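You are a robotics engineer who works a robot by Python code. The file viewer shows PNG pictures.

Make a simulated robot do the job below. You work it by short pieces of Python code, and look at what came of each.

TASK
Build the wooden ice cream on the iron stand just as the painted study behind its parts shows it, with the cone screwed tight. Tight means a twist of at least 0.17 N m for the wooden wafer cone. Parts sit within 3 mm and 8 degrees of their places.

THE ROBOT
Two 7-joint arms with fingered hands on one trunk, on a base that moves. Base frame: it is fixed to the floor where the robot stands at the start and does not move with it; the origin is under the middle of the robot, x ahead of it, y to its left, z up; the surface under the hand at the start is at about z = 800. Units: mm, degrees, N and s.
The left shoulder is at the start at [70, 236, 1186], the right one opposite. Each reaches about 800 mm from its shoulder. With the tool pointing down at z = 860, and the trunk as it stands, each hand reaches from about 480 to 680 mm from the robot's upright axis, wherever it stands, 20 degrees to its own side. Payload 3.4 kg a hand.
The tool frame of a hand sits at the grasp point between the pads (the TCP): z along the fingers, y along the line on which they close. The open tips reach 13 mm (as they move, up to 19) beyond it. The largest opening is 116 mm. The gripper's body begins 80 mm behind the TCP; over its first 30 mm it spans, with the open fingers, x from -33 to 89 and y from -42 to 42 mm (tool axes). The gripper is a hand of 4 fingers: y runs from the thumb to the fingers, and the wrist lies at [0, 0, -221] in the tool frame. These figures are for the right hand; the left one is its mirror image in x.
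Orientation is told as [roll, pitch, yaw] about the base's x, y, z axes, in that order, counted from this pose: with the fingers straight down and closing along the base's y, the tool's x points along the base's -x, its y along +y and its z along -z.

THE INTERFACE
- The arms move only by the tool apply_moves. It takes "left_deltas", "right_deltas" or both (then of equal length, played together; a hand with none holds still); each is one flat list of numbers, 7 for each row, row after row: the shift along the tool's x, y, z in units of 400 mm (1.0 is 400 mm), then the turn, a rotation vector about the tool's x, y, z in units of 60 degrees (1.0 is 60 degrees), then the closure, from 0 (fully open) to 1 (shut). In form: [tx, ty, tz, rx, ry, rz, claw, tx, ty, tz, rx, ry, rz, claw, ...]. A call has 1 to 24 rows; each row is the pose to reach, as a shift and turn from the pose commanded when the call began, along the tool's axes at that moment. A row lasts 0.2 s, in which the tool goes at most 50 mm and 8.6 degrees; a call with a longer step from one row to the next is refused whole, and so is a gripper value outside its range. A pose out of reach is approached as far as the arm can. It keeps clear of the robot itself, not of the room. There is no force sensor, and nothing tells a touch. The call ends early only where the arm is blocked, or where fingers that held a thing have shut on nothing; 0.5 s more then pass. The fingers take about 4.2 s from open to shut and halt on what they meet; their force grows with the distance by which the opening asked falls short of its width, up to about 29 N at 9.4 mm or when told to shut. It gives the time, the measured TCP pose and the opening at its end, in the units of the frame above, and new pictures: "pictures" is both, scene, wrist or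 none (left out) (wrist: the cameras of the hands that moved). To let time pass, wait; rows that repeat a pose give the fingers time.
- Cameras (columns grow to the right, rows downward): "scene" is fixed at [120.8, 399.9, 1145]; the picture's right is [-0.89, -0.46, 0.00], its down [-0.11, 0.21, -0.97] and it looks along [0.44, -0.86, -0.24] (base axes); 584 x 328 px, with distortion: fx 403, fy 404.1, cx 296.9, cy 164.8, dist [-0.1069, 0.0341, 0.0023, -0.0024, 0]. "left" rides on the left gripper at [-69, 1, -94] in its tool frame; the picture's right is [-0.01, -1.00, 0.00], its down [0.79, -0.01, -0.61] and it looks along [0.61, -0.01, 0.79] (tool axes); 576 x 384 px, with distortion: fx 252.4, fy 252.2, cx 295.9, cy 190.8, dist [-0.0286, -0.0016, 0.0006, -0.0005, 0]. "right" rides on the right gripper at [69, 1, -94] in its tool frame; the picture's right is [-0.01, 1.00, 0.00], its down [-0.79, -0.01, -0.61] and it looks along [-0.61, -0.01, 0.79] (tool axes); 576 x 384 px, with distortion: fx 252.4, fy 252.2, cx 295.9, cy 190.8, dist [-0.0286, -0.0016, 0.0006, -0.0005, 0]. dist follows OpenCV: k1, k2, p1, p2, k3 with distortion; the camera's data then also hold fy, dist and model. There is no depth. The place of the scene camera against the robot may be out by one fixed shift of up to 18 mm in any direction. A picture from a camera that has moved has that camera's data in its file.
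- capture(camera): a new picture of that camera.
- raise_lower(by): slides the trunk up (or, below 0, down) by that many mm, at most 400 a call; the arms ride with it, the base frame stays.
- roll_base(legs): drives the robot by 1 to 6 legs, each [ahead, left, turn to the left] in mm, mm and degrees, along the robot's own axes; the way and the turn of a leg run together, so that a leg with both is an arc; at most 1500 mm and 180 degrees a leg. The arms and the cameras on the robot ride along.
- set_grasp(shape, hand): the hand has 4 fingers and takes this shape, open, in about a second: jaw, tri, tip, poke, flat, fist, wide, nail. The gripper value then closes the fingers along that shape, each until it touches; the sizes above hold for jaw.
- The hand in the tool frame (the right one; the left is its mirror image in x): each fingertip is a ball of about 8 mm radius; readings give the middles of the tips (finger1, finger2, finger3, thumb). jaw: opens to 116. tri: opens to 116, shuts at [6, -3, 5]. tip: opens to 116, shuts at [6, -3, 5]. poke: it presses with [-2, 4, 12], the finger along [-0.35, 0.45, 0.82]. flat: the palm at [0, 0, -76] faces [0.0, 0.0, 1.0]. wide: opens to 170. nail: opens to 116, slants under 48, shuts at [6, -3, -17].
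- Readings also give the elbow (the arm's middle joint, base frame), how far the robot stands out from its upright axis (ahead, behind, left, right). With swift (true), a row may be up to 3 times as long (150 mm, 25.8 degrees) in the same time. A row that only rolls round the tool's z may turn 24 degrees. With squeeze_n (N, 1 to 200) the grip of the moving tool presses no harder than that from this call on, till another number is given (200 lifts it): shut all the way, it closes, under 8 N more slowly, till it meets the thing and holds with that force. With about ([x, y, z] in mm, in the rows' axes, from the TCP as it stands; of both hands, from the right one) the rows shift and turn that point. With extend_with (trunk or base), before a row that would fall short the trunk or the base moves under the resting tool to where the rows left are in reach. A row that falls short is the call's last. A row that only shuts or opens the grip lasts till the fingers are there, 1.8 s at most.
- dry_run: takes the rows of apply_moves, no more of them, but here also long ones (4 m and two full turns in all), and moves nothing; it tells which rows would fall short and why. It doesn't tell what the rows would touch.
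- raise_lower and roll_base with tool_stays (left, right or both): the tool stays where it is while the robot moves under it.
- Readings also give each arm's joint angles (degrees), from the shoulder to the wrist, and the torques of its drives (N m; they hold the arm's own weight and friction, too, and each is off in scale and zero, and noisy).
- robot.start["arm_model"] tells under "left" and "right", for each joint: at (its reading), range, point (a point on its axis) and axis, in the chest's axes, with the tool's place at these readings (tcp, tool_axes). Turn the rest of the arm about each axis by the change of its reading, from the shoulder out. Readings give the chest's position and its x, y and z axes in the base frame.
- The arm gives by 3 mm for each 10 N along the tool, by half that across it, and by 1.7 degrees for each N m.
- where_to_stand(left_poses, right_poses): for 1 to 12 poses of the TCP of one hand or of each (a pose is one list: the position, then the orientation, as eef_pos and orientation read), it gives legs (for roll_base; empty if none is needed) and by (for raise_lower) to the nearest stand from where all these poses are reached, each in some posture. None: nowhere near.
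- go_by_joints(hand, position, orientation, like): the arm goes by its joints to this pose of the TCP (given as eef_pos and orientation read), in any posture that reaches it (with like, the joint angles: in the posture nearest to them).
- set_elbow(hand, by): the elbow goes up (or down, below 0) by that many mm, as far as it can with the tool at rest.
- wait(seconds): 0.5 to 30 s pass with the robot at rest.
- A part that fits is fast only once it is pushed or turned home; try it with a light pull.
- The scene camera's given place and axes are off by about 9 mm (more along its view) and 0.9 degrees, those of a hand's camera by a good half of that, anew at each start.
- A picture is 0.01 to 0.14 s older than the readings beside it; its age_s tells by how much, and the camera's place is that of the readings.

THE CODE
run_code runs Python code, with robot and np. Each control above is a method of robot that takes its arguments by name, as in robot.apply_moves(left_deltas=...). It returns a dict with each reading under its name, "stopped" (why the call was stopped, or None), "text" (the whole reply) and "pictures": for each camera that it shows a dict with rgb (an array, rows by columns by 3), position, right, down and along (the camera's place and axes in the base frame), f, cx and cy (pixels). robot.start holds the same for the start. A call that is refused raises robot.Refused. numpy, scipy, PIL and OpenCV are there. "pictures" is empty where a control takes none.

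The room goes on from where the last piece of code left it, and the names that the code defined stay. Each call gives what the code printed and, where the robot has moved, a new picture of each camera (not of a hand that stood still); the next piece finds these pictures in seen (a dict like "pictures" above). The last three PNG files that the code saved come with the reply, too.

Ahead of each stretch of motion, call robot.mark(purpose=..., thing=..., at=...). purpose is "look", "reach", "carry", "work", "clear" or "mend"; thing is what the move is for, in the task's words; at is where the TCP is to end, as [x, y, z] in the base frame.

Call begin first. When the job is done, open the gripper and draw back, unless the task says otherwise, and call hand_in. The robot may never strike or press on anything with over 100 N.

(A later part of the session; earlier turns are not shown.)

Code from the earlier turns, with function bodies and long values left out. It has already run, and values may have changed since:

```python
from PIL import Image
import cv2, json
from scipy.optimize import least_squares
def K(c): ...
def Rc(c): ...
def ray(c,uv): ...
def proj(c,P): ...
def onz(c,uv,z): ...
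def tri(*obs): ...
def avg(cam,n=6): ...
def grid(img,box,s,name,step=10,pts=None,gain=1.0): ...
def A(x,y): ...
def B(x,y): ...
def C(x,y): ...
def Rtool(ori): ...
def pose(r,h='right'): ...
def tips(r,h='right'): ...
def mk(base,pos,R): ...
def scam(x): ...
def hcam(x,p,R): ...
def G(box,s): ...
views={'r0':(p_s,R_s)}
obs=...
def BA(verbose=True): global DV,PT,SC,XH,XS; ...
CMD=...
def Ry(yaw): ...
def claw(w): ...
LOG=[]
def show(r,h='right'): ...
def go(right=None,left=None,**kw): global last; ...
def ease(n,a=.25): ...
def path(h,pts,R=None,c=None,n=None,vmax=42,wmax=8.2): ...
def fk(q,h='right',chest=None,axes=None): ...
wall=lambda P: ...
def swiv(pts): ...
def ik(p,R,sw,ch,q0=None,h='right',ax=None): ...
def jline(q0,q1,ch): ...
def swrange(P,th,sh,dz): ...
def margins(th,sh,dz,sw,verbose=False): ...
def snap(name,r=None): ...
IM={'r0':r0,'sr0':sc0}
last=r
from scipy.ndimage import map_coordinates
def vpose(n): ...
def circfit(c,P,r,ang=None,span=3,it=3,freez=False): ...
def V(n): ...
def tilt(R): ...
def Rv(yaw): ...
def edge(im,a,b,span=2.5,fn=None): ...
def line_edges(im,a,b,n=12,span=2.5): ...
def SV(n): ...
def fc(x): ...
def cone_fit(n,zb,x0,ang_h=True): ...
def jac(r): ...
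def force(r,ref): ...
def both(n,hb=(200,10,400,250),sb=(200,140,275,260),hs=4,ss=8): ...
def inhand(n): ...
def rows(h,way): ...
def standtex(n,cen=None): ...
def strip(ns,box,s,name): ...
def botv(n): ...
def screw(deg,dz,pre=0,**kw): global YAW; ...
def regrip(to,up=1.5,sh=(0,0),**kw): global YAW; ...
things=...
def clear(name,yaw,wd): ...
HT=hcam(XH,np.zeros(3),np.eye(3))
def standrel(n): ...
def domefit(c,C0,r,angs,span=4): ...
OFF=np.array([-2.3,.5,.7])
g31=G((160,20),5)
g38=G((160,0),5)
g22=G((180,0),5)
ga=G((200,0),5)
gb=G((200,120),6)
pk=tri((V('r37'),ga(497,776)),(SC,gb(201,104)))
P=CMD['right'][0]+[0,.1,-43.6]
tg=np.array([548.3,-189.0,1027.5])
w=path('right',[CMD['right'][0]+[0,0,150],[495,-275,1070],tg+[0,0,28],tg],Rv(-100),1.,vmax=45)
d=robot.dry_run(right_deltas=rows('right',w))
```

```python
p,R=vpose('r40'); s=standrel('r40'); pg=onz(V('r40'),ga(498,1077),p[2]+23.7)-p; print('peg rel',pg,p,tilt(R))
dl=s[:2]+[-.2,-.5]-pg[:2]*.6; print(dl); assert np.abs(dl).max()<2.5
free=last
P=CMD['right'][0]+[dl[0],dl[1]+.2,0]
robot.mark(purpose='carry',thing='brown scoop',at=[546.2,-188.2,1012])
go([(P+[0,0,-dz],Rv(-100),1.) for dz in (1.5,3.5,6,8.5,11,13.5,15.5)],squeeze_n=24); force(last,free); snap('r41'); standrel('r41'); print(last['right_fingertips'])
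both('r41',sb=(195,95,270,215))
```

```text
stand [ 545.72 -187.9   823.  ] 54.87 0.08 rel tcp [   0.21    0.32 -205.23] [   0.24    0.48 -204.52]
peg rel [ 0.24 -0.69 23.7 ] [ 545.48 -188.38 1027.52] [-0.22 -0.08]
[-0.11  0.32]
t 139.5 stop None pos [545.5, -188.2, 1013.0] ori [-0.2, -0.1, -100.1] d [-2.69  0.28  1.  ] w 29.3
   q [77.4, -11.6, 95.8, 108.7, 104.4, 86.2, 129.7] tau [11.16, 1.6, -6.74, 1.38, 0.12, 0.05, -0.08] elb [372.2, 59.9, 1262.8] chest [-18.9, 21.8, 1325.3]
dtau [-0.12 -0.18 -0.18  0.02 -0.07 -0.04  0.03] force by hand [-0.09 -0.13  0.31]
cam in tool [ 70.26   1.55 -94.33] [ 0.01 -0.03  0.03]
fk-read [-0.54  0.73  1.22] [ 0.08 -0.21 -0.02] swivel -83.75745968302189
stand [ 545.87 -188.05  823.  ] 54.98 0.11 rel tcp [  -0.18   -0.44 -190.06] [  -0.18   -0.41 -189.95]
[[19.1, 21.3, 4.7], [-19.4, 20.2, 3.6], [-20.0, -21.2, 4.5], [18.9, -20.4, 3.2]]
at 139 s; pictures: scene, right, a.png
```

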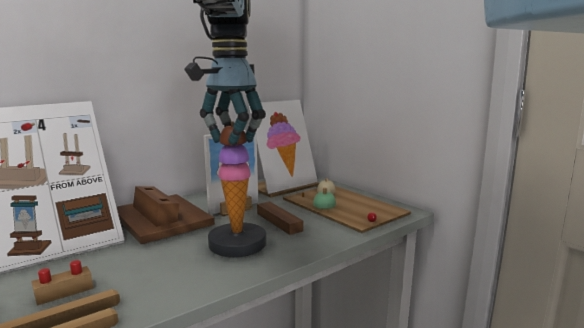

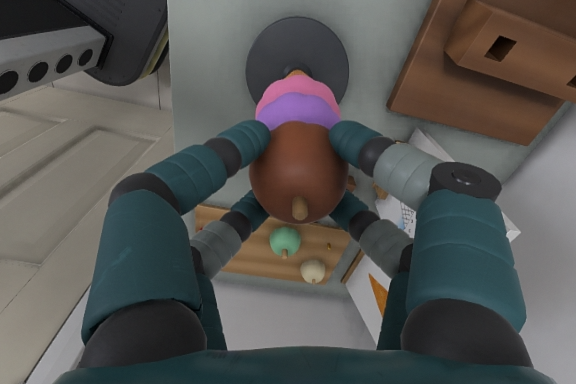

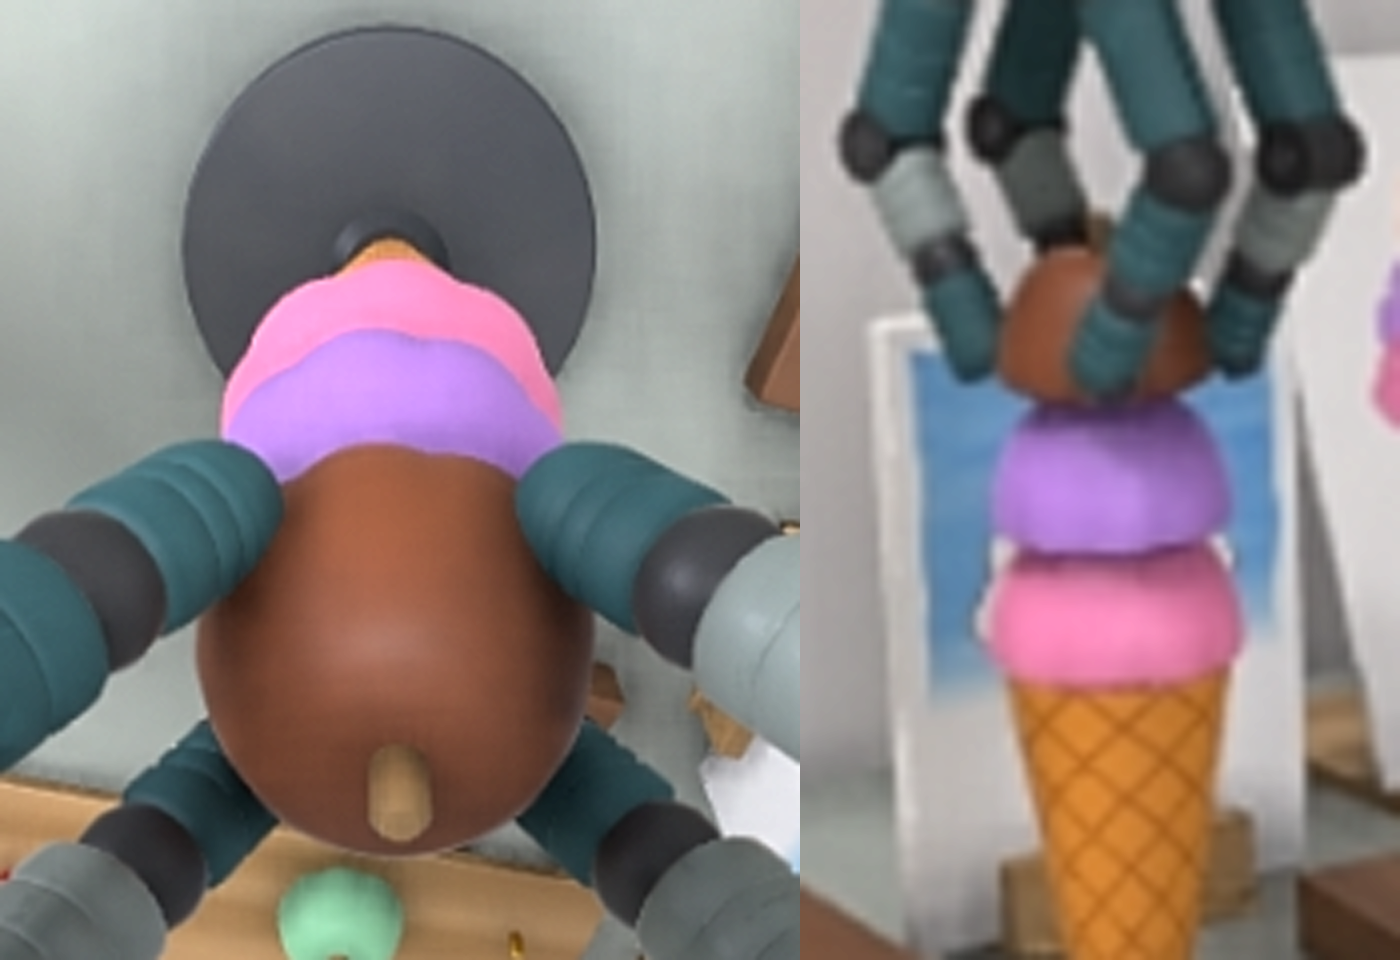

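```python
free=last
P=CMD['right'][0].copy()
robot.mark(purpose='work',thing='brown scoop',at=[546,-188.2,1009])
go([(P+[0,0,-dz],Rv(-100),1.) for dz in (2.5,5,7.5,10,12)]); F=force(last,free); snap('r42'); standrel('r42'); print(last['right_fingertips'])
zs=vpose('r42')[0][2]; print('seat',zs)
both('r42',sb=(195,95,270,215))
if F[2]<-16 and zs<1010.3:
    P=CMD['right'][0].copy(); up=-F[2]*.40+2.2
    go([(P+[0,0,up*k],Rv(-100),1.) for k in (.4,.75,1)]); force(last,free); snap('r43'); standrel('r43')
    strip(['sr41','sr42','sr43'],(208,112,258,172),9,'b.png')
```

```text
t 141.1 stop None pos [545.7, -186.1, 1008.5] ori [0.2, -0.1, -100.2] d [-2.49  2.38  8.5 ] w 29.5
   q [76.9, -11.4, 96.4, 108.1, 105.2, 85.4, 130.0] tau [6.17, 0.33, 0.08, -0.38, -0.02, 0.45, -0.05] elb [369.7, 58.2, 1260.8] chest [-23.7, 21.4, 1326.9]
dtau [-4.99 -1.27  6.82 -1.76 -0.14  0.4   0.03] force by hand [ -1.07   1.12 -20.2 ]
cam in tool [ 68.28   1.83 -94.41] [ 0.04 -0.12 -0.05]
fk-read [-2.97 -2.72  2.88] [-0.   -0.2  -0.03] swivel -83.71232379849214
stand [ 546.47 -187.17  823.  ] 54.89 0.07 rel tcp [   0.23   -0.72 -186.09] [   0.25   -0.59 -185.53]
[[19.1, 21.3, 4.7], [-19.4, 20.2, 3.6], [-18.9, -20.6, 4.1], [20.5, -19.5, 3.1]]
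seat 1008.527209200808
t 142.3 stop None pos [544.9, -188.4, 1012.1] ori [-0.2, -0.1, -100.1] d [-3.29  0.08  1.82] w 29.5
   q [77.4, -11.6, 96.0, 108.7, 104.5, 86.0, 129.6] tau [11.56, 1.73, -6.91, 1.05, 0.05, 0.07, -0.03] elb [370.9, 59.7, 1262.6] chest [-20.3, 21.6, 1325.6]
dtau [ 0.4   0.13 -0.17 -0.33 -0.07  0.02  0.05] force by hand [0.11 0.2  0.57]
cam in tool [ 70.99   1.12 -94.23] [-0.02 -0.08 -0.01]
fk-read [-1.42  0.63  1.41] [ 0.08 -0.26  0.03] swivel -83.85930556313566
stand [ 545.41 -187.91  823.  ] 55.0 0.1 rel tcp [   0.09   -0.44 -189.02] [   0.09   -0.44 -189.02]
at 142 s; pictures: scene, a.png, b.png
```

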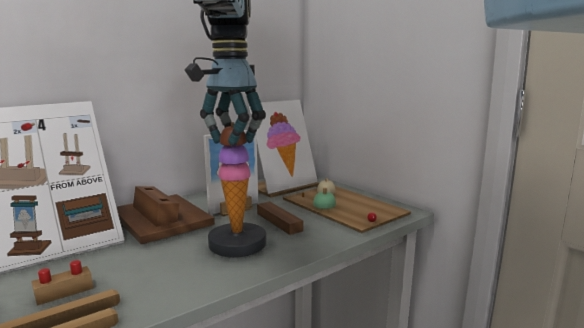

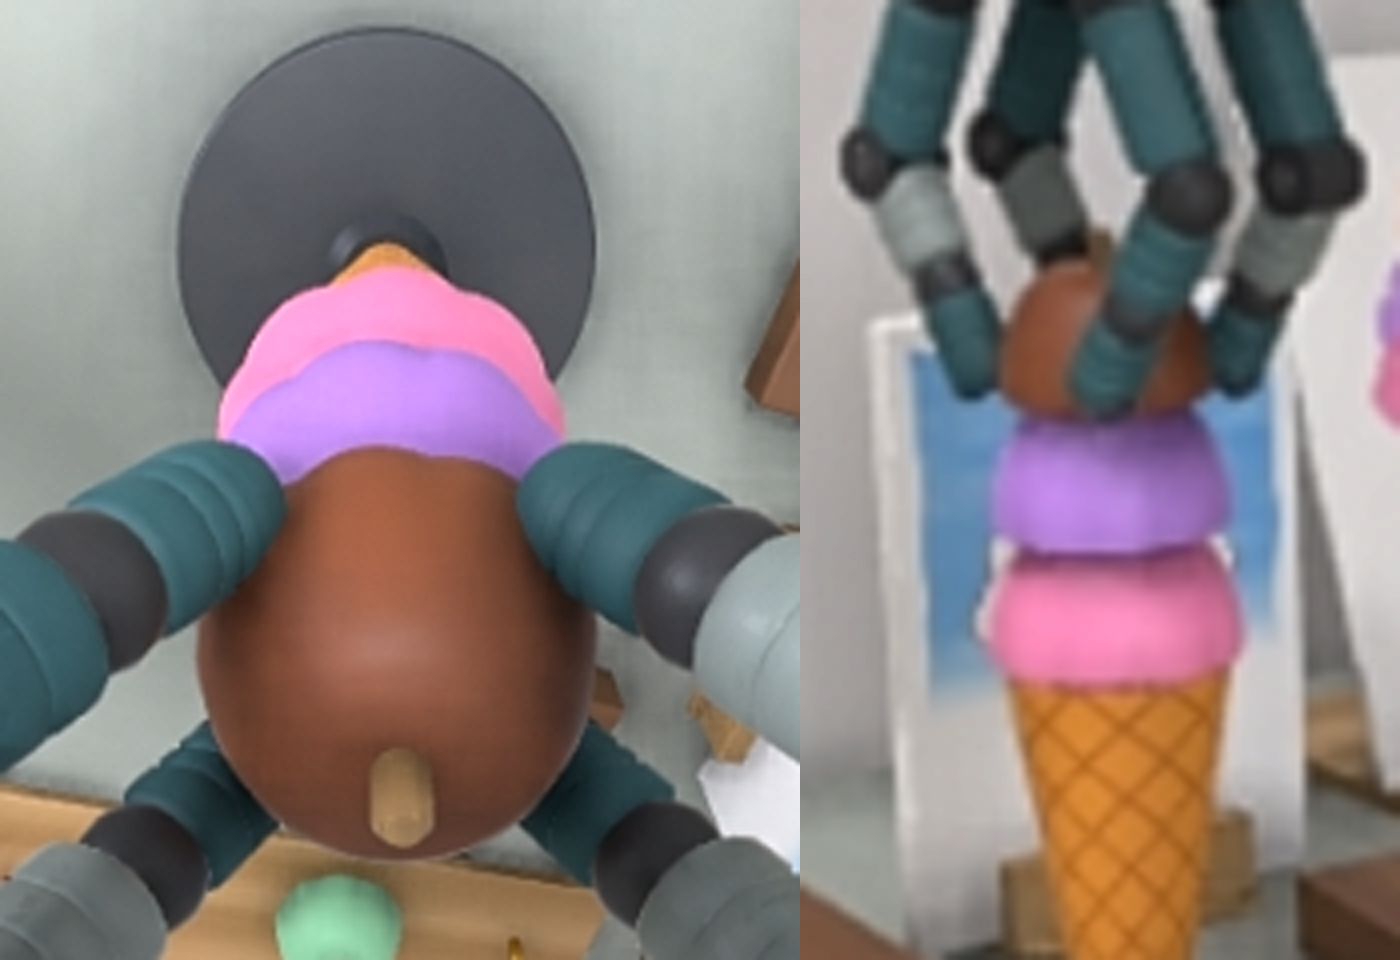

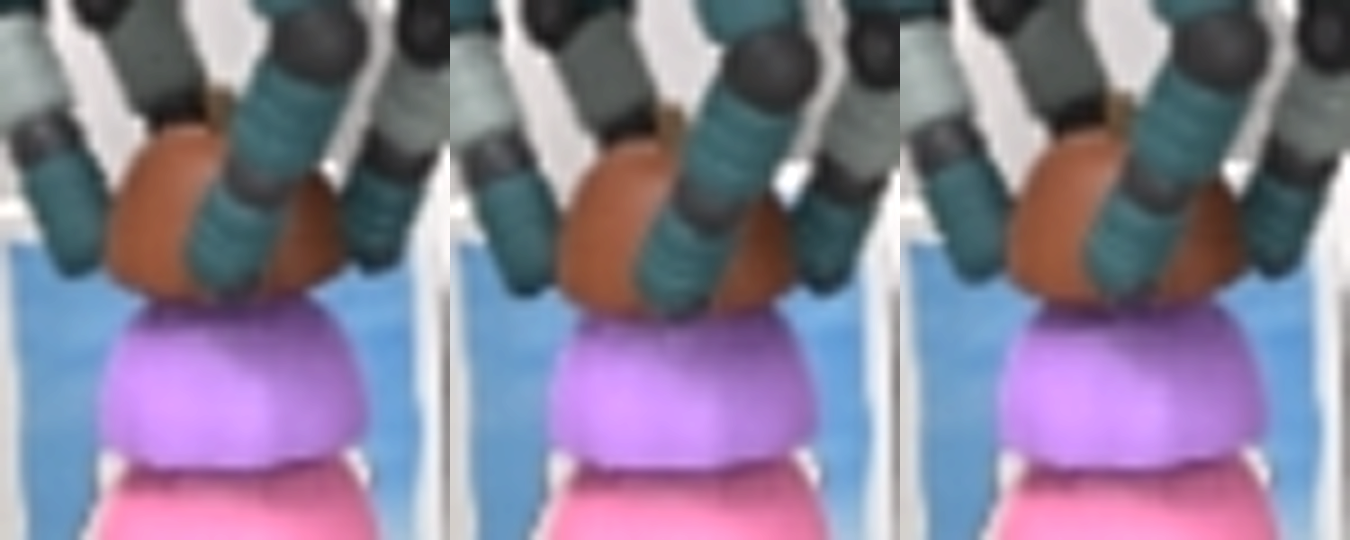

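```python
P=CMD['right'][0].copy(); print(P)
robot.mark(purpose='mend',thing='brown scoop',at=[546,-188.2,1009])
Q=P+[.1,-.1,0]
def at(z,P=None,yaw=-100): 
    P=Q if P is None else P
    return (np.array([P[0],P[1],z]),Rv(yaw),1.)
go([at(z) for z in (1015,1021,1025)]); force(last,free)
go([at(z) for z in (1022,1018,1014,1010.5,1007,1004,1001,998.5)]); F=force(last,free); snap('r44'); standrel('r44')
zs=vpose('r44')[0][2]; print('seat',zs)
if F[2]<-16 and zs<1010.3:
    robot.mark(purpose='work',thing='brown scoop',at=[546,-188.2,1010])
    go([at(z) for z in (1003,1007,1009.8)]); force(last,free); snap('r45'); standrel('r45')
    strip(['sr42','sr44','sr45'],(208,112,258,172),9,'b.png')
```

```text
[ 548.19 -188.48 1010.28]
t 143.4 stop None pos [545.2, -187.2, 1025.5] ori [-0.2, -0.1, -100.1] d [-3.09  1.38  0.5 ] w 29.5
   q [78.6, -11.8, 94.6, 109.6, 102.8, 87.3, 129.3] tau [11.64, 0.94, -7.03, 1.44, 0.03, 0.09, -0.04] elb [371.2, 62.3, 1271.3] chest [-20.0, 21.6, 1325.6]
dtau [ 0.48 -0.66 -0.29  0.06 -0.09  0.04  0.04] force by hand [-0.35  0.51  1.38]
t 145.4 stop None pos [546.5, -187.1, 1007.9] ori [0.3, -0.1, -100.3] d [-1.79  1.48  9.4 ] w 29.6
   q [77.0, -11.3, 96.6, 108.0, 105.2, 85.2, 129.9] tau [5.54, -0.56, 1.13, -0.23, -0.08, 0.42, -0.06] elb [370.8, 57.4, 1259.8] chest [-24.3, 22.1, 1326.0]
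dtau [-5.62 -2.16  7.87 -1.61 -0.2   0.37  0.02] force by hand [ -1.5    1.26 -22.93]
cam in tool [ 68.93   0.95 -94.92] [ 0.   -0.14 -0.13]
fk-read [-4.   -1.23  2.09] [ 0.03 -0.16  0.13] swivel -83.88232198081302
stand [ 546.69 -187.43  823.  ] 54.8 0.08 rel tcp [  -0.02   -0.48 -186.21] [   0.02   -0.23 -185.18]
seat 1008.1821303770594
t 146.6 stop None pos [545.7, -188.8, 1010.3] ori [-0.2, -0.1, -100.3] d [-2.59 -0.22  0.5 ] w 29.5
   q [77.5, -11.6, 96.3, 108.6, 104.4, 85.8, 129.7] tau [11.61, 1.08, -6.97, 1.51, 0.03, 0.14, -0.11] elb [370.6, 62.8, 1261.6] chest [-20.2, 20.2, 1325.6]
dtau [ 0.45 -0.52 -0.23  0.13 -0.09  0.09 -0.03] force by hand [-0.52  0.54  1.41]
cam in tool [ 71.21   0.93 -94.83] [-0.02 -0.04 -0.14]
fk-read [-2.61  0.16  1.79] [ 0.14 -0.11  0.17] swivel -84.10157604033299
stand [ 545.82 -188.12  823.  ] 54.95 0.08 rel tcp [  -0.28   -0.44 -187.76] [  -0.27   -0.38 -187.5 ]
at 147 s; pictures: scene, b.png
```

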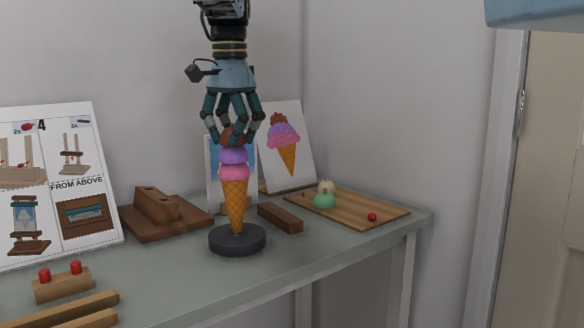

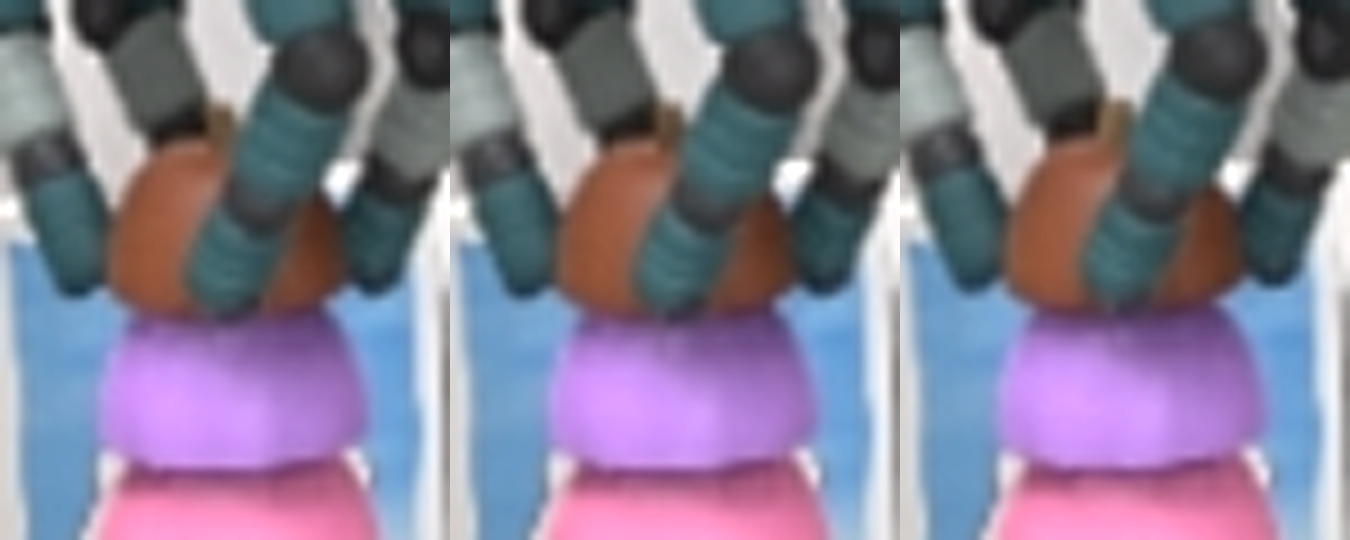

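```python
def vshift(a,b,box):
    x0,y0,x1,y1=box; A_=IM[a]['rgb'].astype(float); B_=IM[b]['rgb'].astype(float); X,Y=np.meshgrid(np.arange(x0,x1),np.arange(y0,y1))
    def f(x): return np.concatenate([(map_coordinates(B_[y0-6:y1+6,x0-6:x1+6,j],[Y-y0+6+x[1],X-x0+6+x[0]],order=3)*x[2]-A_[y0:y1,x0:x1,j]).ravel() for j in range(3)])
    return least_squares(f,[0.01,0.01,1],diff_step=None).x[:2]/.56
go([at(1011.3)]); force(last,free); snap('r46'); standrel('r46')
for n in ('sr42','sr43','sr45','sr46'): print(n,'brown',vshift('sr44',n,(222,128,229,134)),vshift('sr44',n,(229,121,233,126)),'purple',vshift('sr44',n,(219,158,247,167)))
print('purple test',vshift('sr35','sr36',(221,143,229,149)),vshift('sr35','sr36',(218,159,226,166)),'pink test',vshift('sr27','sr29',(234,177,245,184)),vshift('sr27','sr29',(238,157,245,163)))
strip(['sr44','sr45','sr46'],(208,112,258,172),9,'b.png')
```

```text
t 147.1 stop None pos [545.4, -187.2, 1011.4] ori [-0.2, -0.1, -100.3] d [-2.89  1.38  0.1 ] w 29.5
   q [77.6, -11.6, 96.2, 108.7, 104.3, 85.9, 129.7] tau [11.75, 0.89, -6.91, 1.51, 0.04, 0.1, -0.03] elb [372.0, 61.6, 1262.5] chest [-20.2, 20.1, 1325.7]
dtau [ 0.59 -0.71 -0.17  0.13 -0.08  0.05  0.05] force by hand [-0.42  0.59  1.3 ]
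cam in tool [ 69.68   3.13 -95.43] [-0.04 -0.08 -0.3 ]
fk-read [-2.36 -1.67  1.85] [ 0.15 -0.13  0.1 ] swivel -84.1170191076631
stand [ 546.54 -187.81  823.  ] 55.01 0.11 rel tcp [  -0.25   -0.68 -188.87] [  -0.25   -0.69 -188.92]
sr42 brown [0.04 0.19] [-0.    0.05] purple [-0.  0.]
sr43 brown [ 0.21 -2.14] [ 0.2  -2.23] purple [-0.02 -0.24]
sr45 brown [-0.36 -0.68] [-0.66 -0.88] purple [-0.12 -0.34]
sr46 brown [-0.33 -2.  ] [-0.54 -2.36] purple [-0.1  -0.24]
purple test [-0.18 -0.17] [ 0.02 -0.43] pink test [-0.45 -0.17] [ 0.02 -0.4 ]
at 147 s; pictures: scene, b.png
```

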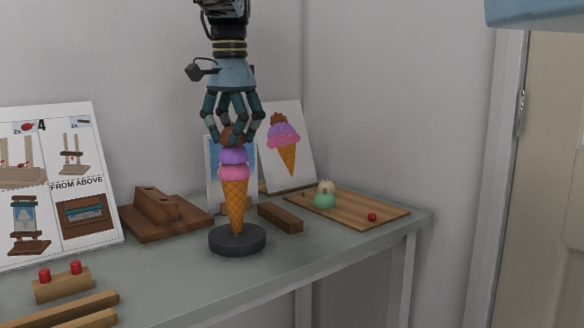

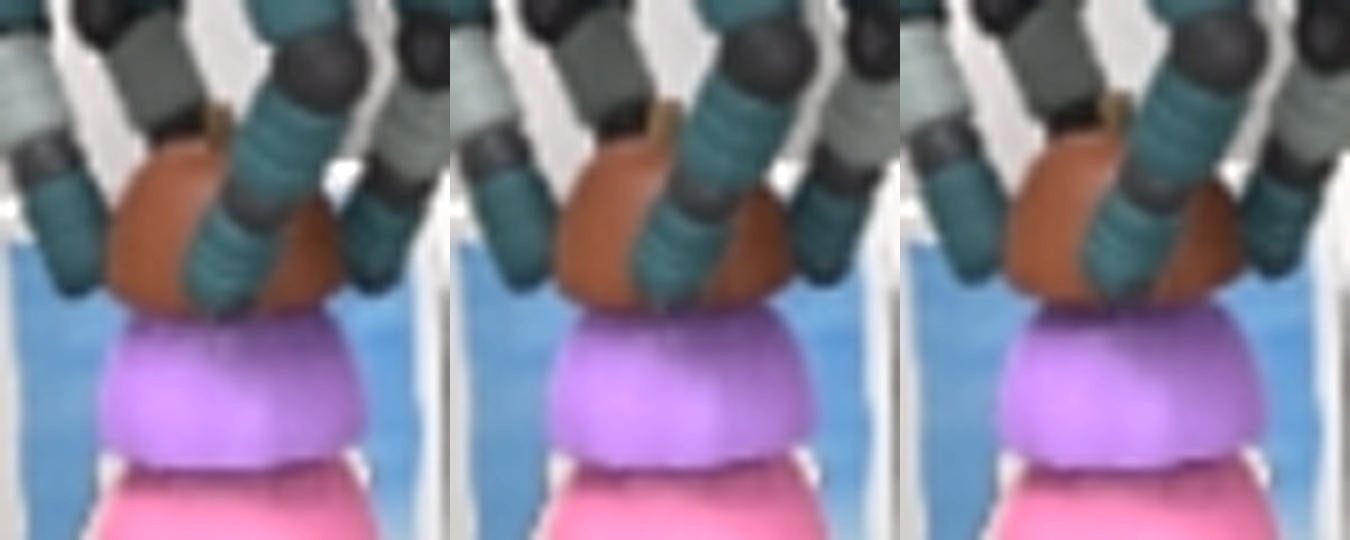

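```python
def ztop(n,u,v0):
    im=IM[n]['rgb']; v=np.mean([edge(im,(uu,v0),(0,1),2.5)[1] for uu in u]); o,d=ray(SC,(np.mean(u),v)); t=(np.array([546,-188.2])-o[:2])@d[:2]/(d[:2]@d[:2]); return round(v,2),(o+t*d)
print('cone peg',ztop('sr22',(233.5,234.5),169)); print('pink peg',ztop('sr31',(233,234),152.5)); print('purple peg',ztop('sr38',(232,233),136))
for n,v in (('sr40',112.7),('sr42',123),('sr44',123)): print(n,'brown peg',ztop(n,(231.2,232),v))
Image.fromarray(np.clip(np.hstack([cv2.resize(IM[n]['rgb'][105:190,210:256],None,fx=10,fy=10,interpolation=cv2.INTER_CUBIC) for n in ('sr38','sr40','sr44')])*1.7,0,255).astype(np.uint8)).save('a.png')
strip(['r39','r40','r44'],(245,112,352,228),5,'b.png')
for n in ('r38','r39','r40','r44','r46'):
    p,R=vpose(n); h=V(n); C0=p+[0,0,-7] if n!='r38' else np.array([366.5,-497,816])
    o,a,al,sd=domefit(h,C0,24,np.r_[np.arange(0,70,4),np.arange(110,181,4)]); print(n,o+a*24/np.sin(al)-p,sd)
```

```text
cone peg (np.float64(168.89), array([ 545.84, -188.31,  949.2 ]))
pink peg (np.float64(152.28), array([ 545.68, -188.43,  979.99]))
purple peg (np.float64(135.53), array([ 546.26, -188.01, 1010.45]))
sr40 brown peg (np.float64(112.81), array([ 546.42, -187.89, 1050.86]))
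sr42 brown peg (np.float64(122.92), array([ 546.91, -187.54, 1033.02]))
sr44 brown peg (np.float64(122.83), array([ 546.9 , -187.54, 1033.18]))
r38 [ -0.31  -0.07 -51.89] 0.5715249370649839
r39 [-0.68 -2.59 -7.88] 0.515209280709759
r40 [-0.17 -1.84 -7.22] 0.6124923570037961
r44 [-0.08 -3.46 -7.33] 0.6079934762121325
r46 [ 0.03 -2.75 -7.48] 0.5845841803834273
at 147 s; pictures: a.png, b.png
```

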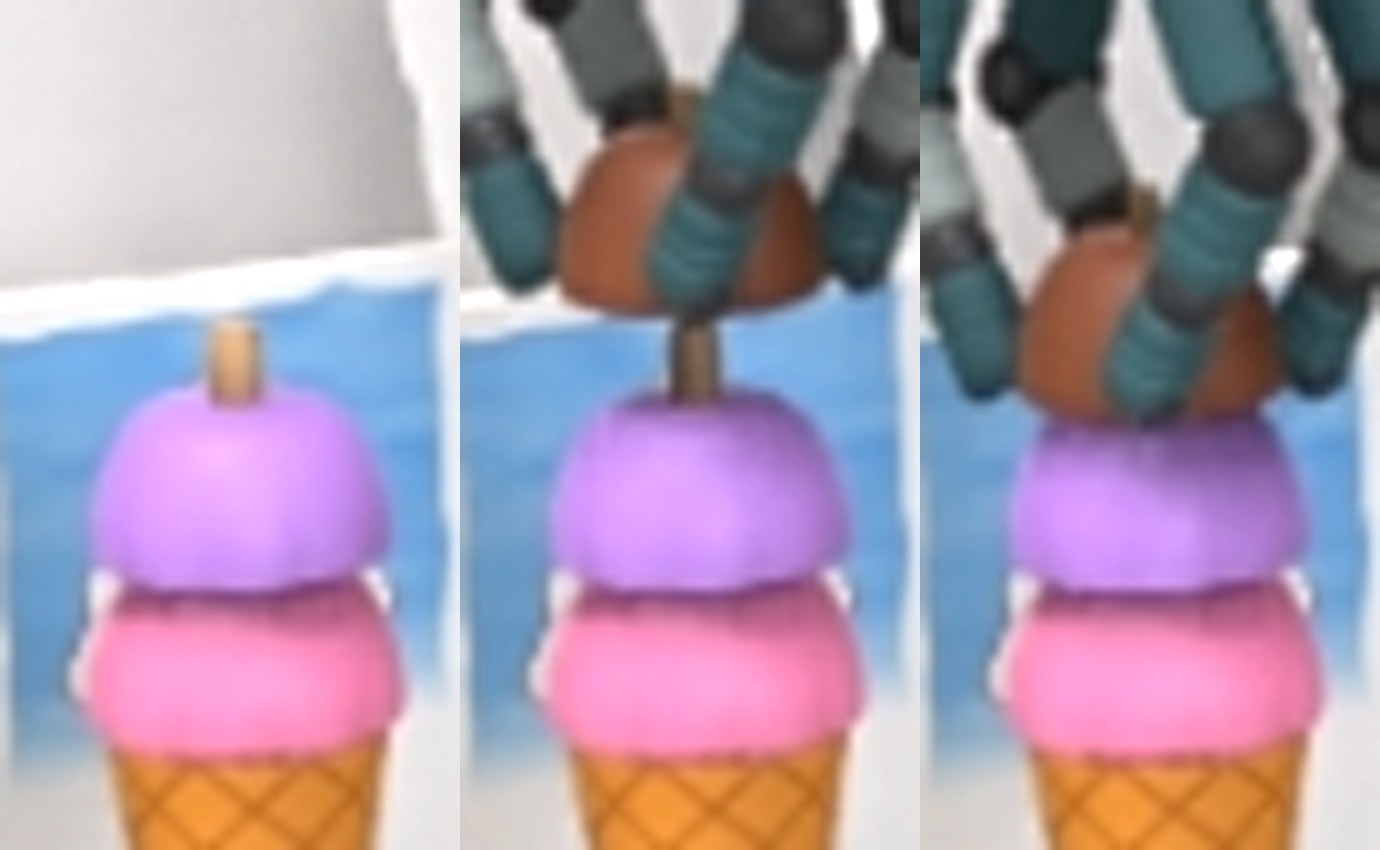

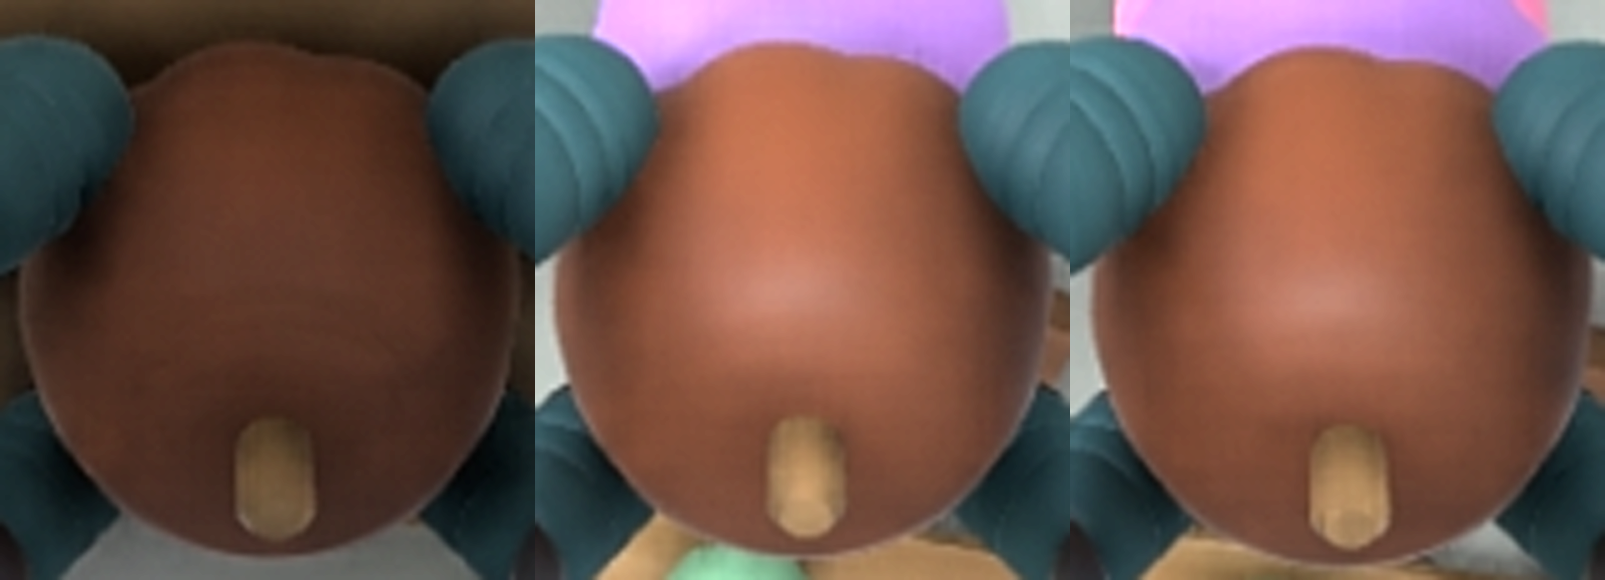

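```python
robot.mark(purpose='mend',thing='brown scoop',at=[546,-188.2,1009])
go([at(z) for z in (1017,1026,1034,1038)]); freeup=last
go([at(z) for z in (1033,1027,1023,1020,1017,1014,1011.5,1009,1006.5,1004,1001,998,995.5,994)]); F=force(last,free); snap('r47'); standrel('r47')
print('brown',vshift('sr44','sr47',(222,128,229,134)),vshift('sr44','sr47',(229,121,233,126)))
zs=vpose('r47')[0][2]; print('seat',zs)
if F[2]<-16 and zs<1010.3:
    robot.mark(purpose='work',thing='brown scoop',at=[546,-188.2,1010])
    go([at(z) for z in (999,1004,1007.5,1009,1010.2)]); force(last,free); snap('r48'); standrel('r48')
    print('brown',vshift('sr44','sr48',(222,128,229,134)),vshift('sr44','sr48',(229,121,233,126)))
    strip(['sr44','sr47','sr48'],(208,112,258,172),9,'b.png')
```

```text
t 148.3 stop None pos [547.1, -188.6, 1038.0] ori [-0.2, 0.0, -100.1] d [-1.19 -0.02  0.  ] w 29.5
   q [79.9, -11.7, 93.5, 110.0, 101.2, 88.3, 129.1] tau [11.74, 1.19, -7.19, 0.91, 0.02, 0.1, -0.05] elb [373.4, 65.2, 1273.9] chest [-20.2, 20.1, 1325.7]
t 151.4 stop None pos [545.8, -187.4, 1007.8] ori [0.5, -0.2, -100.3] d [-2.49  1.18 13.8 ] w 29.9
   q [77.2, -11.3, 97.0, 108.0, 105.2, 84.7, 129.9] tau [2.75, -1.34, 4.38, -0.93, -0.05, 0.44, -0.06] elb [370.9, 61.6, 1262.9] chest [-25.1, 22.0, 1326.1]
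dtau [-8.41 -2.94 11.12 -2.31 -0.17  0.39  0.02] force by hand [ -1.38   1.26 -33.39]
cam in tool [ 68.85   0.04 -94.04] [ 0.04 -0.04 -0.13]
fk-read [-3.66 -1.28  1.58] [ 0.09 -0.15  0.04] swivel -84.23643700071571
stand [ 546.1  -187.47  823.  ] 54.74 0.11 rel tcp [   0.54   -0.36 -185.95] [   0.59   -0.05 -184.61]
brown [ 0.68 -0.06] [ 0.57 -0.02]
seat 1007.6144931837322
t 152.7 stop None pos [546.5, -187.4, 1010.5] ori [-0.3, -0.1, -100.2] d [-1.79  1.18  0.3 ] w 29.6
   q [77.8, -11.4, 96.6, 108.5, 104.2, 85.5, 129.6] tau [11.78, 1.78, -7.01, 0.95, 0.05, 0.1, -0.11] elb [370.5, 60.9, 1264.5] chest [-19.9, 21.0, 1326.7]
dtau [ 0.62  0.18 -0.27 -0.43 -0.07  0.05 -0.03] force by hand [0.16 0.37 0.98]
cam in tool [ 68.71   1.13 -95.13] [-0.01 -0.07 -0.1 ]
fk-read [-2.88 -1.25  2.4 ] [ 0.12 -0.22  0.02] swivel -84.46343142771431
stand [ 545.97 -187.9   823.  ] 55.03 0.1 rel tcp [  -0.77   -0.27 -187.71] [  -0.77   -0.31 -187.87]
brown [-0.37 -0.94] [-0.55 -1.14]
at 153 s; pictures: scene, b.png
```

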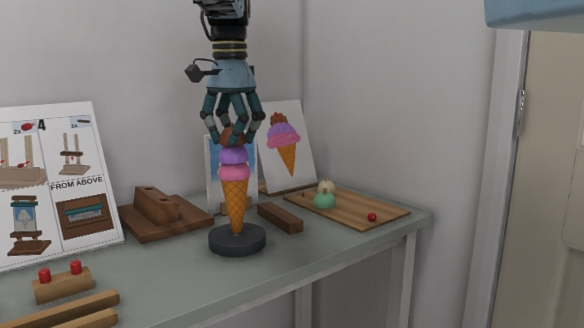

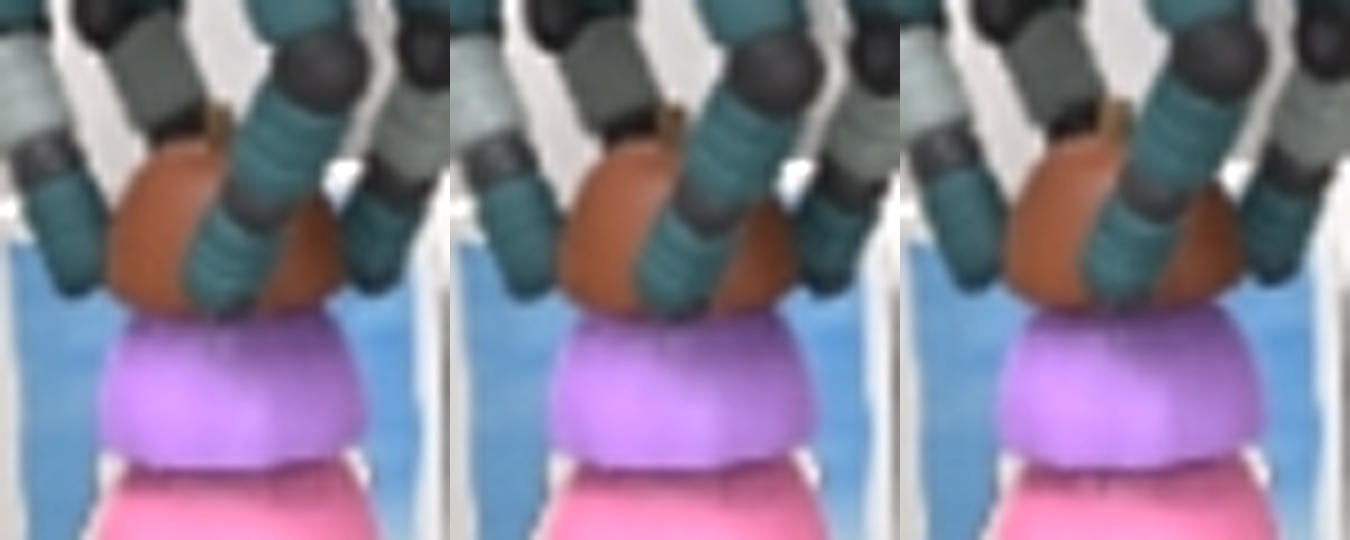

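```python
for n in ('sr38','sr40','sr41','sr42','sr43','sr45','sr46','sr47','sr48'):
    print(n,'purple',vshift('sr44',n,(216,152,250,162)),'pink',vshift('sr44',n,(215,168,252,182)),'cone',vshift('sr44',n,(220,184,250,200)),'brown',vshift('sr44',n,(222,128,229,134)) if n>'sr40' else '')
for n in ('sr22','sr25','sr26','sr27','sr28','sr29','sr30','sr31','sr33','sr34','sr35','sr36','sr37'):
    print(n,'cone',vshift('sr38',n,(220,186,250,202)),'pink',vshift('sr38',n,(234,172,245,183)) if n>'sr26' else '',vshift('sr38',n,(215,169,252,179)) if n>'sr29' else '','purple',vshift('sr38',n,(219,157,226,165)) if n>'sr33' else '')
def pegu(n,v0,v1):
    im=IM[n]['rgb']; out=[]
    for v in range(v0,v1+1):
        u0=proj(SC,[[546,-188,z] for z in (900,1050)]); uc=np.interp(v,u0[::-1,1],u0[::-1,0])
        out.append((edge(im,(uc-2.6,v),(1,0),1.5)[0]+edge(im,(uc+2.6,v),(1,0),1.5)[0])/2-uc)
    return np.array(out)/.56
print(pegu('sr22',170,173),pegu('sr25',170,172),pegu('sr31',154,158),pegu('sr33',154,158),pegu('sr38',138,142),pegu('sr40',138,142),sep='\n')
for c,R,r in LOG[-32:]: print(round(r['time'],1),c[2].round(1),r['right_eef_pos'][2],r['right_joint torques'],r['trunk travel left (down, up)'])
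```

```text
sr38 purple [  3.01 -10.62] pink [ 0.04 -0.09] cone [-0.08 -0.01] brown 
sr40 purple [ 1.25 -4.39] pink [ 0.   -0.03] cone [-0.02 -0.05] brown 
sr41 purple [ 0.53 -1.53] pink [-0.01 -0.02] cone [-0.   -0.04] brown [-2.75  1.62]
sr42 purple [ 0.17 -0.08] pink [0.04 0.01] cone [-0.01  0.01] brown [0.04 0.19]
sr43 purple [ 0.18 -0.94] pink [-0.03 -0.07] cone [ 0.   -0.06] brown [ 0.21 -2.14]
sr45 purple [-0.06 -0.64] pink [-0.1  -0.06] cone [-0.02 -0.06] brown [-0.36 -0.68]
sr46 purple [ 0.02 -0.85] pink [-0.1  -0.03] cone [-0.01 -0.05] brown [-0.33 -2.  ]
sr47 purple [ 0.   -0.07] pink [-0.1   0.01] cone [-0.02  0.02] brown [ 0.68 -0.06]
sr48 purple [-0.12 -0.72] pink [-0.12 -0.06] cone [-0.02 -0.07] brown [-0.37 -0.94]
sr22 cone [ 0.08 -0.02] pink   purple 
sr25 cone [ 0.1  -0.01] pink   purple 
sr26 cone [0.08 0.08] pink   purple 
sr27 cone [0.1  0.16] pink [-0.53 -0.14]  purple 
sr28 cone [0.09 0.12] pink [-0.73 -0.02]  purple 
sr29 cone [0.09 0.11] pink [-0.75 -0.31]  purple 
sr30 cone [ 0.06 -0.02] pink [-0.43  0.15] [-0.48  0.19] purple 
sr31 cone [0.03 0.  ] pink [-0.42 -0.11] [-0.06 -0.38] purple 
sr33 cone [ 0.1  -0.02] pink [-0.65  0.07] [-0.29  0.18] purple 
sr34 cone [ 0.12 -0.02] pink [-0.11  0.32] [-0.3   0.92] purple [ 1.71 -2.61]
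sr35 cone [0.13 0.05] pink [0.9  0.56] [-0.5   1.47] purple [-0.1   0.33]
sr36 cone [ 0.07 -0.01] pink [0.21 0.38] [-0.48  1.17] purple [-0.1  -0.11]
sr37 cone [ 0.07 -0.01] pink [ 0. -0.] [-0.11  0.1 ] purple [ 0.02 -0.06]
[-0.18 -0.04  0.51  0.4 ]
[0.25 0.15 0.29]
[-0.2  -0.38  0.64  0.23 -0.37]
[-0.18 -0.23  0.29  0.18 -0.16]
[0.24 0.14 0.17 0.16 0.14]
[0.38 0.28 0.28 0.31 0.35]
87.5 920.0 921.0 [11.74, 0.05, -5.83, 0.79, 0.12, -0.03, 0.31] [-833.0, 107.0]
90.3 982.0 983.9 [10.7, -0.31, -5.33, -1.09, 0.15, -0.05, -0.04] [-833.0, 107.0]
93.5 884.1 885.2 [0.95, 3.62, -4.37, -1.44, 0.14, -0.05, -0.03] [-833.0, 107.0]
97.0 867.0 867.4 [2.1, 4.38, -4.49, -1.27, 0.05, 0.1, -0.1] [-833.0, 107.0]
100.0 821.2 821.8 [1.93, 9.58, -4.75, 0.63, 0.08, 0.08, -0.04] [-833.0, 107.0]
103.3 970.8 970.8 [11.18, 0.46, -6.42, 0.9, 0.14, 0.01, -0.12] [-833.0, 107.0]
105.3 952.8 954.0 [11.51, 0.57, -6.26, 0.39, 0.34, 0.26, -0.1] [-833.0, 107.0]
106.8 942.8 947.6 [9.65, -0.73, -2.59, -0.14, 0.41, 0.64, -0.09] [-833.0, 107.0]
107.8 939.3 947.3 [6.64, -0.13, 0.53, -0.67, 0.24, 0.65, -0.04] [-833.0, 107.0]
108.7 948.6 948.1 [12.33, 0.99, -6.36, 0.53, 0.32, 0.36, -0.11] [-833.0, 107.0]
108.9 949.6 948.6 [12.68, 1.04, -6.74, 0.73, 0.34, 0.32, -0.1] [-833.0, 107.0]
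111.4 1001.8 1001.9 [11.76, 0.75, -6.95, 0.61, 0.04, 0.11, -0.03] [-833.0, 107.0]
114.4 869.2 868.6 [4.53, 4.9, -5.83, 2.13, 0.14, -0.03, -0.09] [-833.0, 107.0]
117.2 822.7 824.4 [4.07, 6.15, -5.69, 2.12, 0.11, 0.04, -0.07] [-833.0, 107.0]
120.3 998.0 998.5 [10.89, 1.4, -6.7, 0.69, 0.18, -0.02, -0.1] [-833.0, 107.0]
122.2 982.0 983.3 [10.71, 0.7, -6.31, 0.96, 0.15, -0.07, -0.02] [-833.0, 107.0]
123.6 970.0 979.8 [5.34, -0.23, 1.42, -0.11, -0.13, 0.53, -0.04] [-833.0, 107.0]
124.5 980.6 981.1 [11.96, 0.72, -6.71, 0.97, 0.11, 0.14, -0.11] [-833.0, 107.0]
127.1 1031.1 1031.6 [11.46, 0.97, -6.89, 0.38, 0.04, 0.09, -0.04] [-833.0, 107.0]
130.6 865.3 867.0 [2.23, 6.76, -6.29, 1.67, 0.14, -0.03, -0.09] [-833.0, 107.0]
133.6 821.7 822.9 [1.62, 8.71, -5.48, 1.77, 0.12, 0.05, -0.07] [-833.0, 107.0]
137.4 1027.5 1027.5 [11.28, 1.78, -6.56, 1.36, 0.19, 0.09, -0.11] [-833.0, 107.0]
139.5 1012.0 1013.0 [11.16, 1.6, -6.74, 1.38, 0.12, 0.05, -0.08] [-833.0, 107.0]
141.1 1000.0 1008.5 [6.17, 0.33, 0.08, -0.38, -0.02, 0.45, -0.05] [-833.0, 107.0]
142.3 1010.3 1012.1 [11.56, 1.73, -6.91, 1.05, 0.05, 0.07, -0.03] [-833.0, 107.0]
143.4 1025.0 1025.5 [11.64, 0.94, -7.03, 1.44, 0.03, 0.09, -0.04] [-833.0, 107.0]
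145.4 998.5 1007.9 [5.54, -0.56, 1.13, -0.23, -0.08, 0.42, -0.06] [-833.0, 107.0]
146.6 1009.8 1010.3 [11.61, 1.08, -6.97, 1.51, 0.03, 0.14, -0.11] [-833.0, 107.0]
147.1 1011.3 1011.4 [11.75, 0.89, -6.91, 1.51, 0.04, 0.1, -0.03] [-833.0, 107.0]
148.3 1038.0 1038.0 [11.74, 1.19, -7.19, 0.91, 0.02, 0.1, -0.05] [-833.0, 107.0]
151.4 994.0 1007.8 [2.75, -1.34, 4.38, -0.93, -0.05, 0.44, -0.06] [-833.0, 107.0]
152.7 1010.2 1010.5 [11.78, 1.78, -7.01, 0.95, 0.05, 0.1, -0.11] [-833.0, 107.0]
at 153 s; pictures: none, as the robot has not moved
```

```python
ax=proj(SC,[[546,-188,z] for z in (1050,900)])
def widths(n,v,hw,ch):
    im=IM[n]['rgb'].astype(float); uc=np.interp(v,ax[:,1],ax[:,0]); f=np.dstack([ch(im)]*3)
    a=edge(f,(uc-hw,v),(1,0),2)[0]; b=edge(f,(uc+hw,v),(1,0),2)[0]; return ((a+b)/2-uc)/.56
rg_=lambda im:im[...,0]-im[...,2]
print('cone',np.array([widths('sr38',v,13.6-(v-185)*.155,rg_) for v in range(184,196)]).mean())
print('pink',np.array([widths('sr48',v,15.5,lambda im:im[...,0]-im[...,1]) for v in range(168,175)]))
print('purple',np.array([widths('sr48',v,14,lambda im:im[...,0]-im[...,1]) for v in range(151,159)]))
for n,vs in (('sr40',(129,130,131,132)),('sr41',(137,138,139,140)),('sr42',(139,140,141,142)),('sr44',(139,140,141,142)),('sr47',(139,140,141,142)),('sr48',(139,140,141,142))):
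    print(n,np.array([widths(n,v,13.2,rg_) for v in vs]))
for n in ('r37','r40','r41','r42','r44','r47','r48'):
    im=IM[n]['rgb']; p,R=vpose(n); h=V(n)
    m=(im[...,2].astype(int)>im[...,0].astype(int)+8)&(im[...,2].astype(int)>im[...,1].astype(int)+35); m[140:]=False
    v={'r37':108,'r40':110}.get(n,118); xs=np.where(m[v,240:360])[0]+240
    uc=(edge(im,(xs[0]-.5,v),(1,0),1.5)[0]+edge(im,(xs[-1]+.5,v),(1,0),1.5)[0])/2
    ub=np.mean([(edge(im,(u0,vv),(1,0),3)[0]+edge(im,(597-u0,vv),(1,0),3)[0])/2 for vv,u0 in ((180,249.5),(185,251))])
    print(n,'purple y',((onz(h,(uc,v),972)-p)@Ry(-100))[1],'brown y',onz(HT,(ub,182),2)[1])
```

```text
cone 0.03957288701715168
pink [-0.48 -0.34 -0.34 -0.36 -0.59 -0.65 -0.74]
purple [-0.23 -0.2   0.13 -0.1  -0.18 -0.14 -0.08 -0.23]
sr40 [-0.1  -0.2  -0.11 -0.12]
sr41 [-0.48 -0.64 -0.51 -0.77]
sr42 [-0.53 -0.56 -0.58 -0.66]
sr44 [-0.76 -0.9  -0.74 -0.86]
sr47 [-0.43 -0.39 -0.43 -0.6 ]
sr48 [-0.97 -0.97 -0.99 -1.17]
r37 purple y 2.6871495974978146 brown y 0.23723259947333852
r40 purple y 0.25260228376871463 brown y -0.21282839717563745
r41 purple y -0.1475562025562548 brown y 0.26327417582673684
r42 purple y 0.3519545444930328 brown y 0.39003273926614845
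r44 purple y 0.36206896375761344 brown y 0.4305053841049207
r47 purple y 1.2563048422273801 brown y 0.5871983309934545
r48 purple y 0.12725090066862135 brown y 0.6322501767351068
at 153 s; pictures: none, as the robot has not moved
```

```python
robot.mark(purpose='mend',thing='brown scoop',at=[545.7,-188.3,1009])
Qo=Q.copy(); Q=Q+[-.55,-.2,0]
go([at(z,Qo) for z in (1016,1024)]+[at(z) for z in (1030,1028,1024,1020,1016,1013,1011.5)]); force(last,free)
def bsh(tag):
    IM[tag]=avg('scene',5); print('   brown',vshift('sr44',tag,(222,128,229,134)),vshift('sr44',tag,(229,121,233,126)))
bsh('t')
for z in (1010.2,1009.2,1008,1005,1000):
    go([at(z)]); force(last,free); bsh('t')
snap('r49'); standrel('r49')
```

```text
t 154.8 stop None pos [544.9, -187.6, 1012.4] ori [-0.2, 0.0, -100.2] d [-2.84  1.18  0.9 ] w 29.6
   q [77.2, -11.7, 95.7, 109.0, 104.5, 86.4, 129.6] tau [10.78, 1.06, -6.49, 1.06, 0.17, -0.03, -0.04] elb [368.0, 60.9, 1261.5] chest [-19.9, 20.9, 1326.7]
dtau [-0.38 -0.54  0.25 -0.32  0.05 -0.08  0.04] force by hand [ 0.51  0.11 -1.49]
   brown [-2.08  0.65] [ 0.55 -4.19]
t 155.3 stop None pos [546.0, -188.1, 1010.1] ori [-0.2, -0.1, -100.1] d [-1.74  0.68 -0.1 ] w 29.6
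   q [77.1, -11.5, 95.9, 108.7, 104.7, 86.2, 129.6] tau [10.65, 1.8, -6.42, 1.21, 0.2, -0.07, -0.11] elb [367.7, 56.0, 1262.8] chest [-19.9, 21.0, 1326.7]
dtau [-0.51  0.2   0.32 -0.17  0.08 -0.12 -0.03] force by hand [ 0.57 -0.47 -1.76]
   brown [ 0.41 -1.98] [ 0.26 -2.15]
t 155.9 stop None pos [545.8, -188.8, 1009.5] ori [-0.2, 0.0, -100.1] d [-1.94 -0.02  0.3 ] w 29.6
   q [77.0, -11.5, 96.0, 108.7, 104.9, 86.1, 129.5] tau [10.66, 1.1, -6.29, 1.77, 0.1, -0.06, -0.12] elb [368.0, 60.9, 1260.3] chest [-19.9, 21.0, 1326.7]
dtau [-0.5  -0.5   0.45  0.39 -0.02 -0.11 -0.04] force by hand [-0.25 -0.36 -1.31]
   brown [ 0.91 -1.38] [ 0.83 -1.34]
t 156.2 stop None pos [545.7, -188.7, 1009.1] ori [-0.2, -0.2, -100.2] d [-2.04  0.08  1.1 ] w 29.6
   q [77.0, -11.5, 96.1, 108.7, 104.9, 86.1, 129.5] tau [10.56, 1.19, -6.43, 1.19, 0.16, -0.02, -0.04] elb [368.0, 60.9, 1260.3] chest [-19.9, 21.0, 1326.7]
dtau [-0.6  -0.41  0.31 -0.19  0.04 -0.07  0.04] force by hand [ 0.34 -0.06 -1.66]
   brown [ 1.11 -0.76] [ 0.95 -1.1 ]
t 156.7 stop None pos [544.9, -188.1, 1009.7] ori [0.0, -0.2, -100.2] d [-2.84  0.68  4.7 ] w 29.6
   q [76.9, -11.5, 96.2, 108.6, 105.1, 85.9, 129.7] tau [9.33, 0.62, -4.31, 0.57, 0.14, 0.14, -0.07] elb [368.0, 60.9, 1260.3] chest [-21.1, 21.0, 1326.2]
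dtau [-1.83 -0.98  2.43 -0.81  0.02  0.09  0.01] force by hand [ 0.03  0.65 -7.69]
   brown [ 0.89 -0.23] [ 0.73 -0.51]
t 157.4 stop None pos [544.5, -187.7, 1009.2] ori [0.3, -0.1, -100.1] d [-3.24  1.08  9.2 ] w 29.6
   q [76.7, -11.5, 96.3, 108.3, 105.4, 85.5, 129.9] tau [6.17, 0.04, 0.06, -0.46, -0.05, 0.61, -0.05] elb [369.9, 60.4, 1260.2] chest [-23.8, 21.5, 1325.8]
dtau [-4.99 -1.56  6.8  -1.84 -0.17  0.56  0.03] force by hand [ -1.48   1.7  -19.82]
   brown [ 0.9 -0.1] [ 0.86 -0.2 ]
cam in tool [ 68.94   0.67 -93.42] [-0.09 -0.08  0.01]
fk-read [-2.63 -1.22  0.87] [-0.   -0.14 -0.12] swivel -83.51216710613312
stand [ 545.67 -187.69  823.  ] 54.95 0.08 rel tcp [   1.12   -0.   -185.97] [   1.13    0.06 -185.72]
at 157 s; pictures: scene
```

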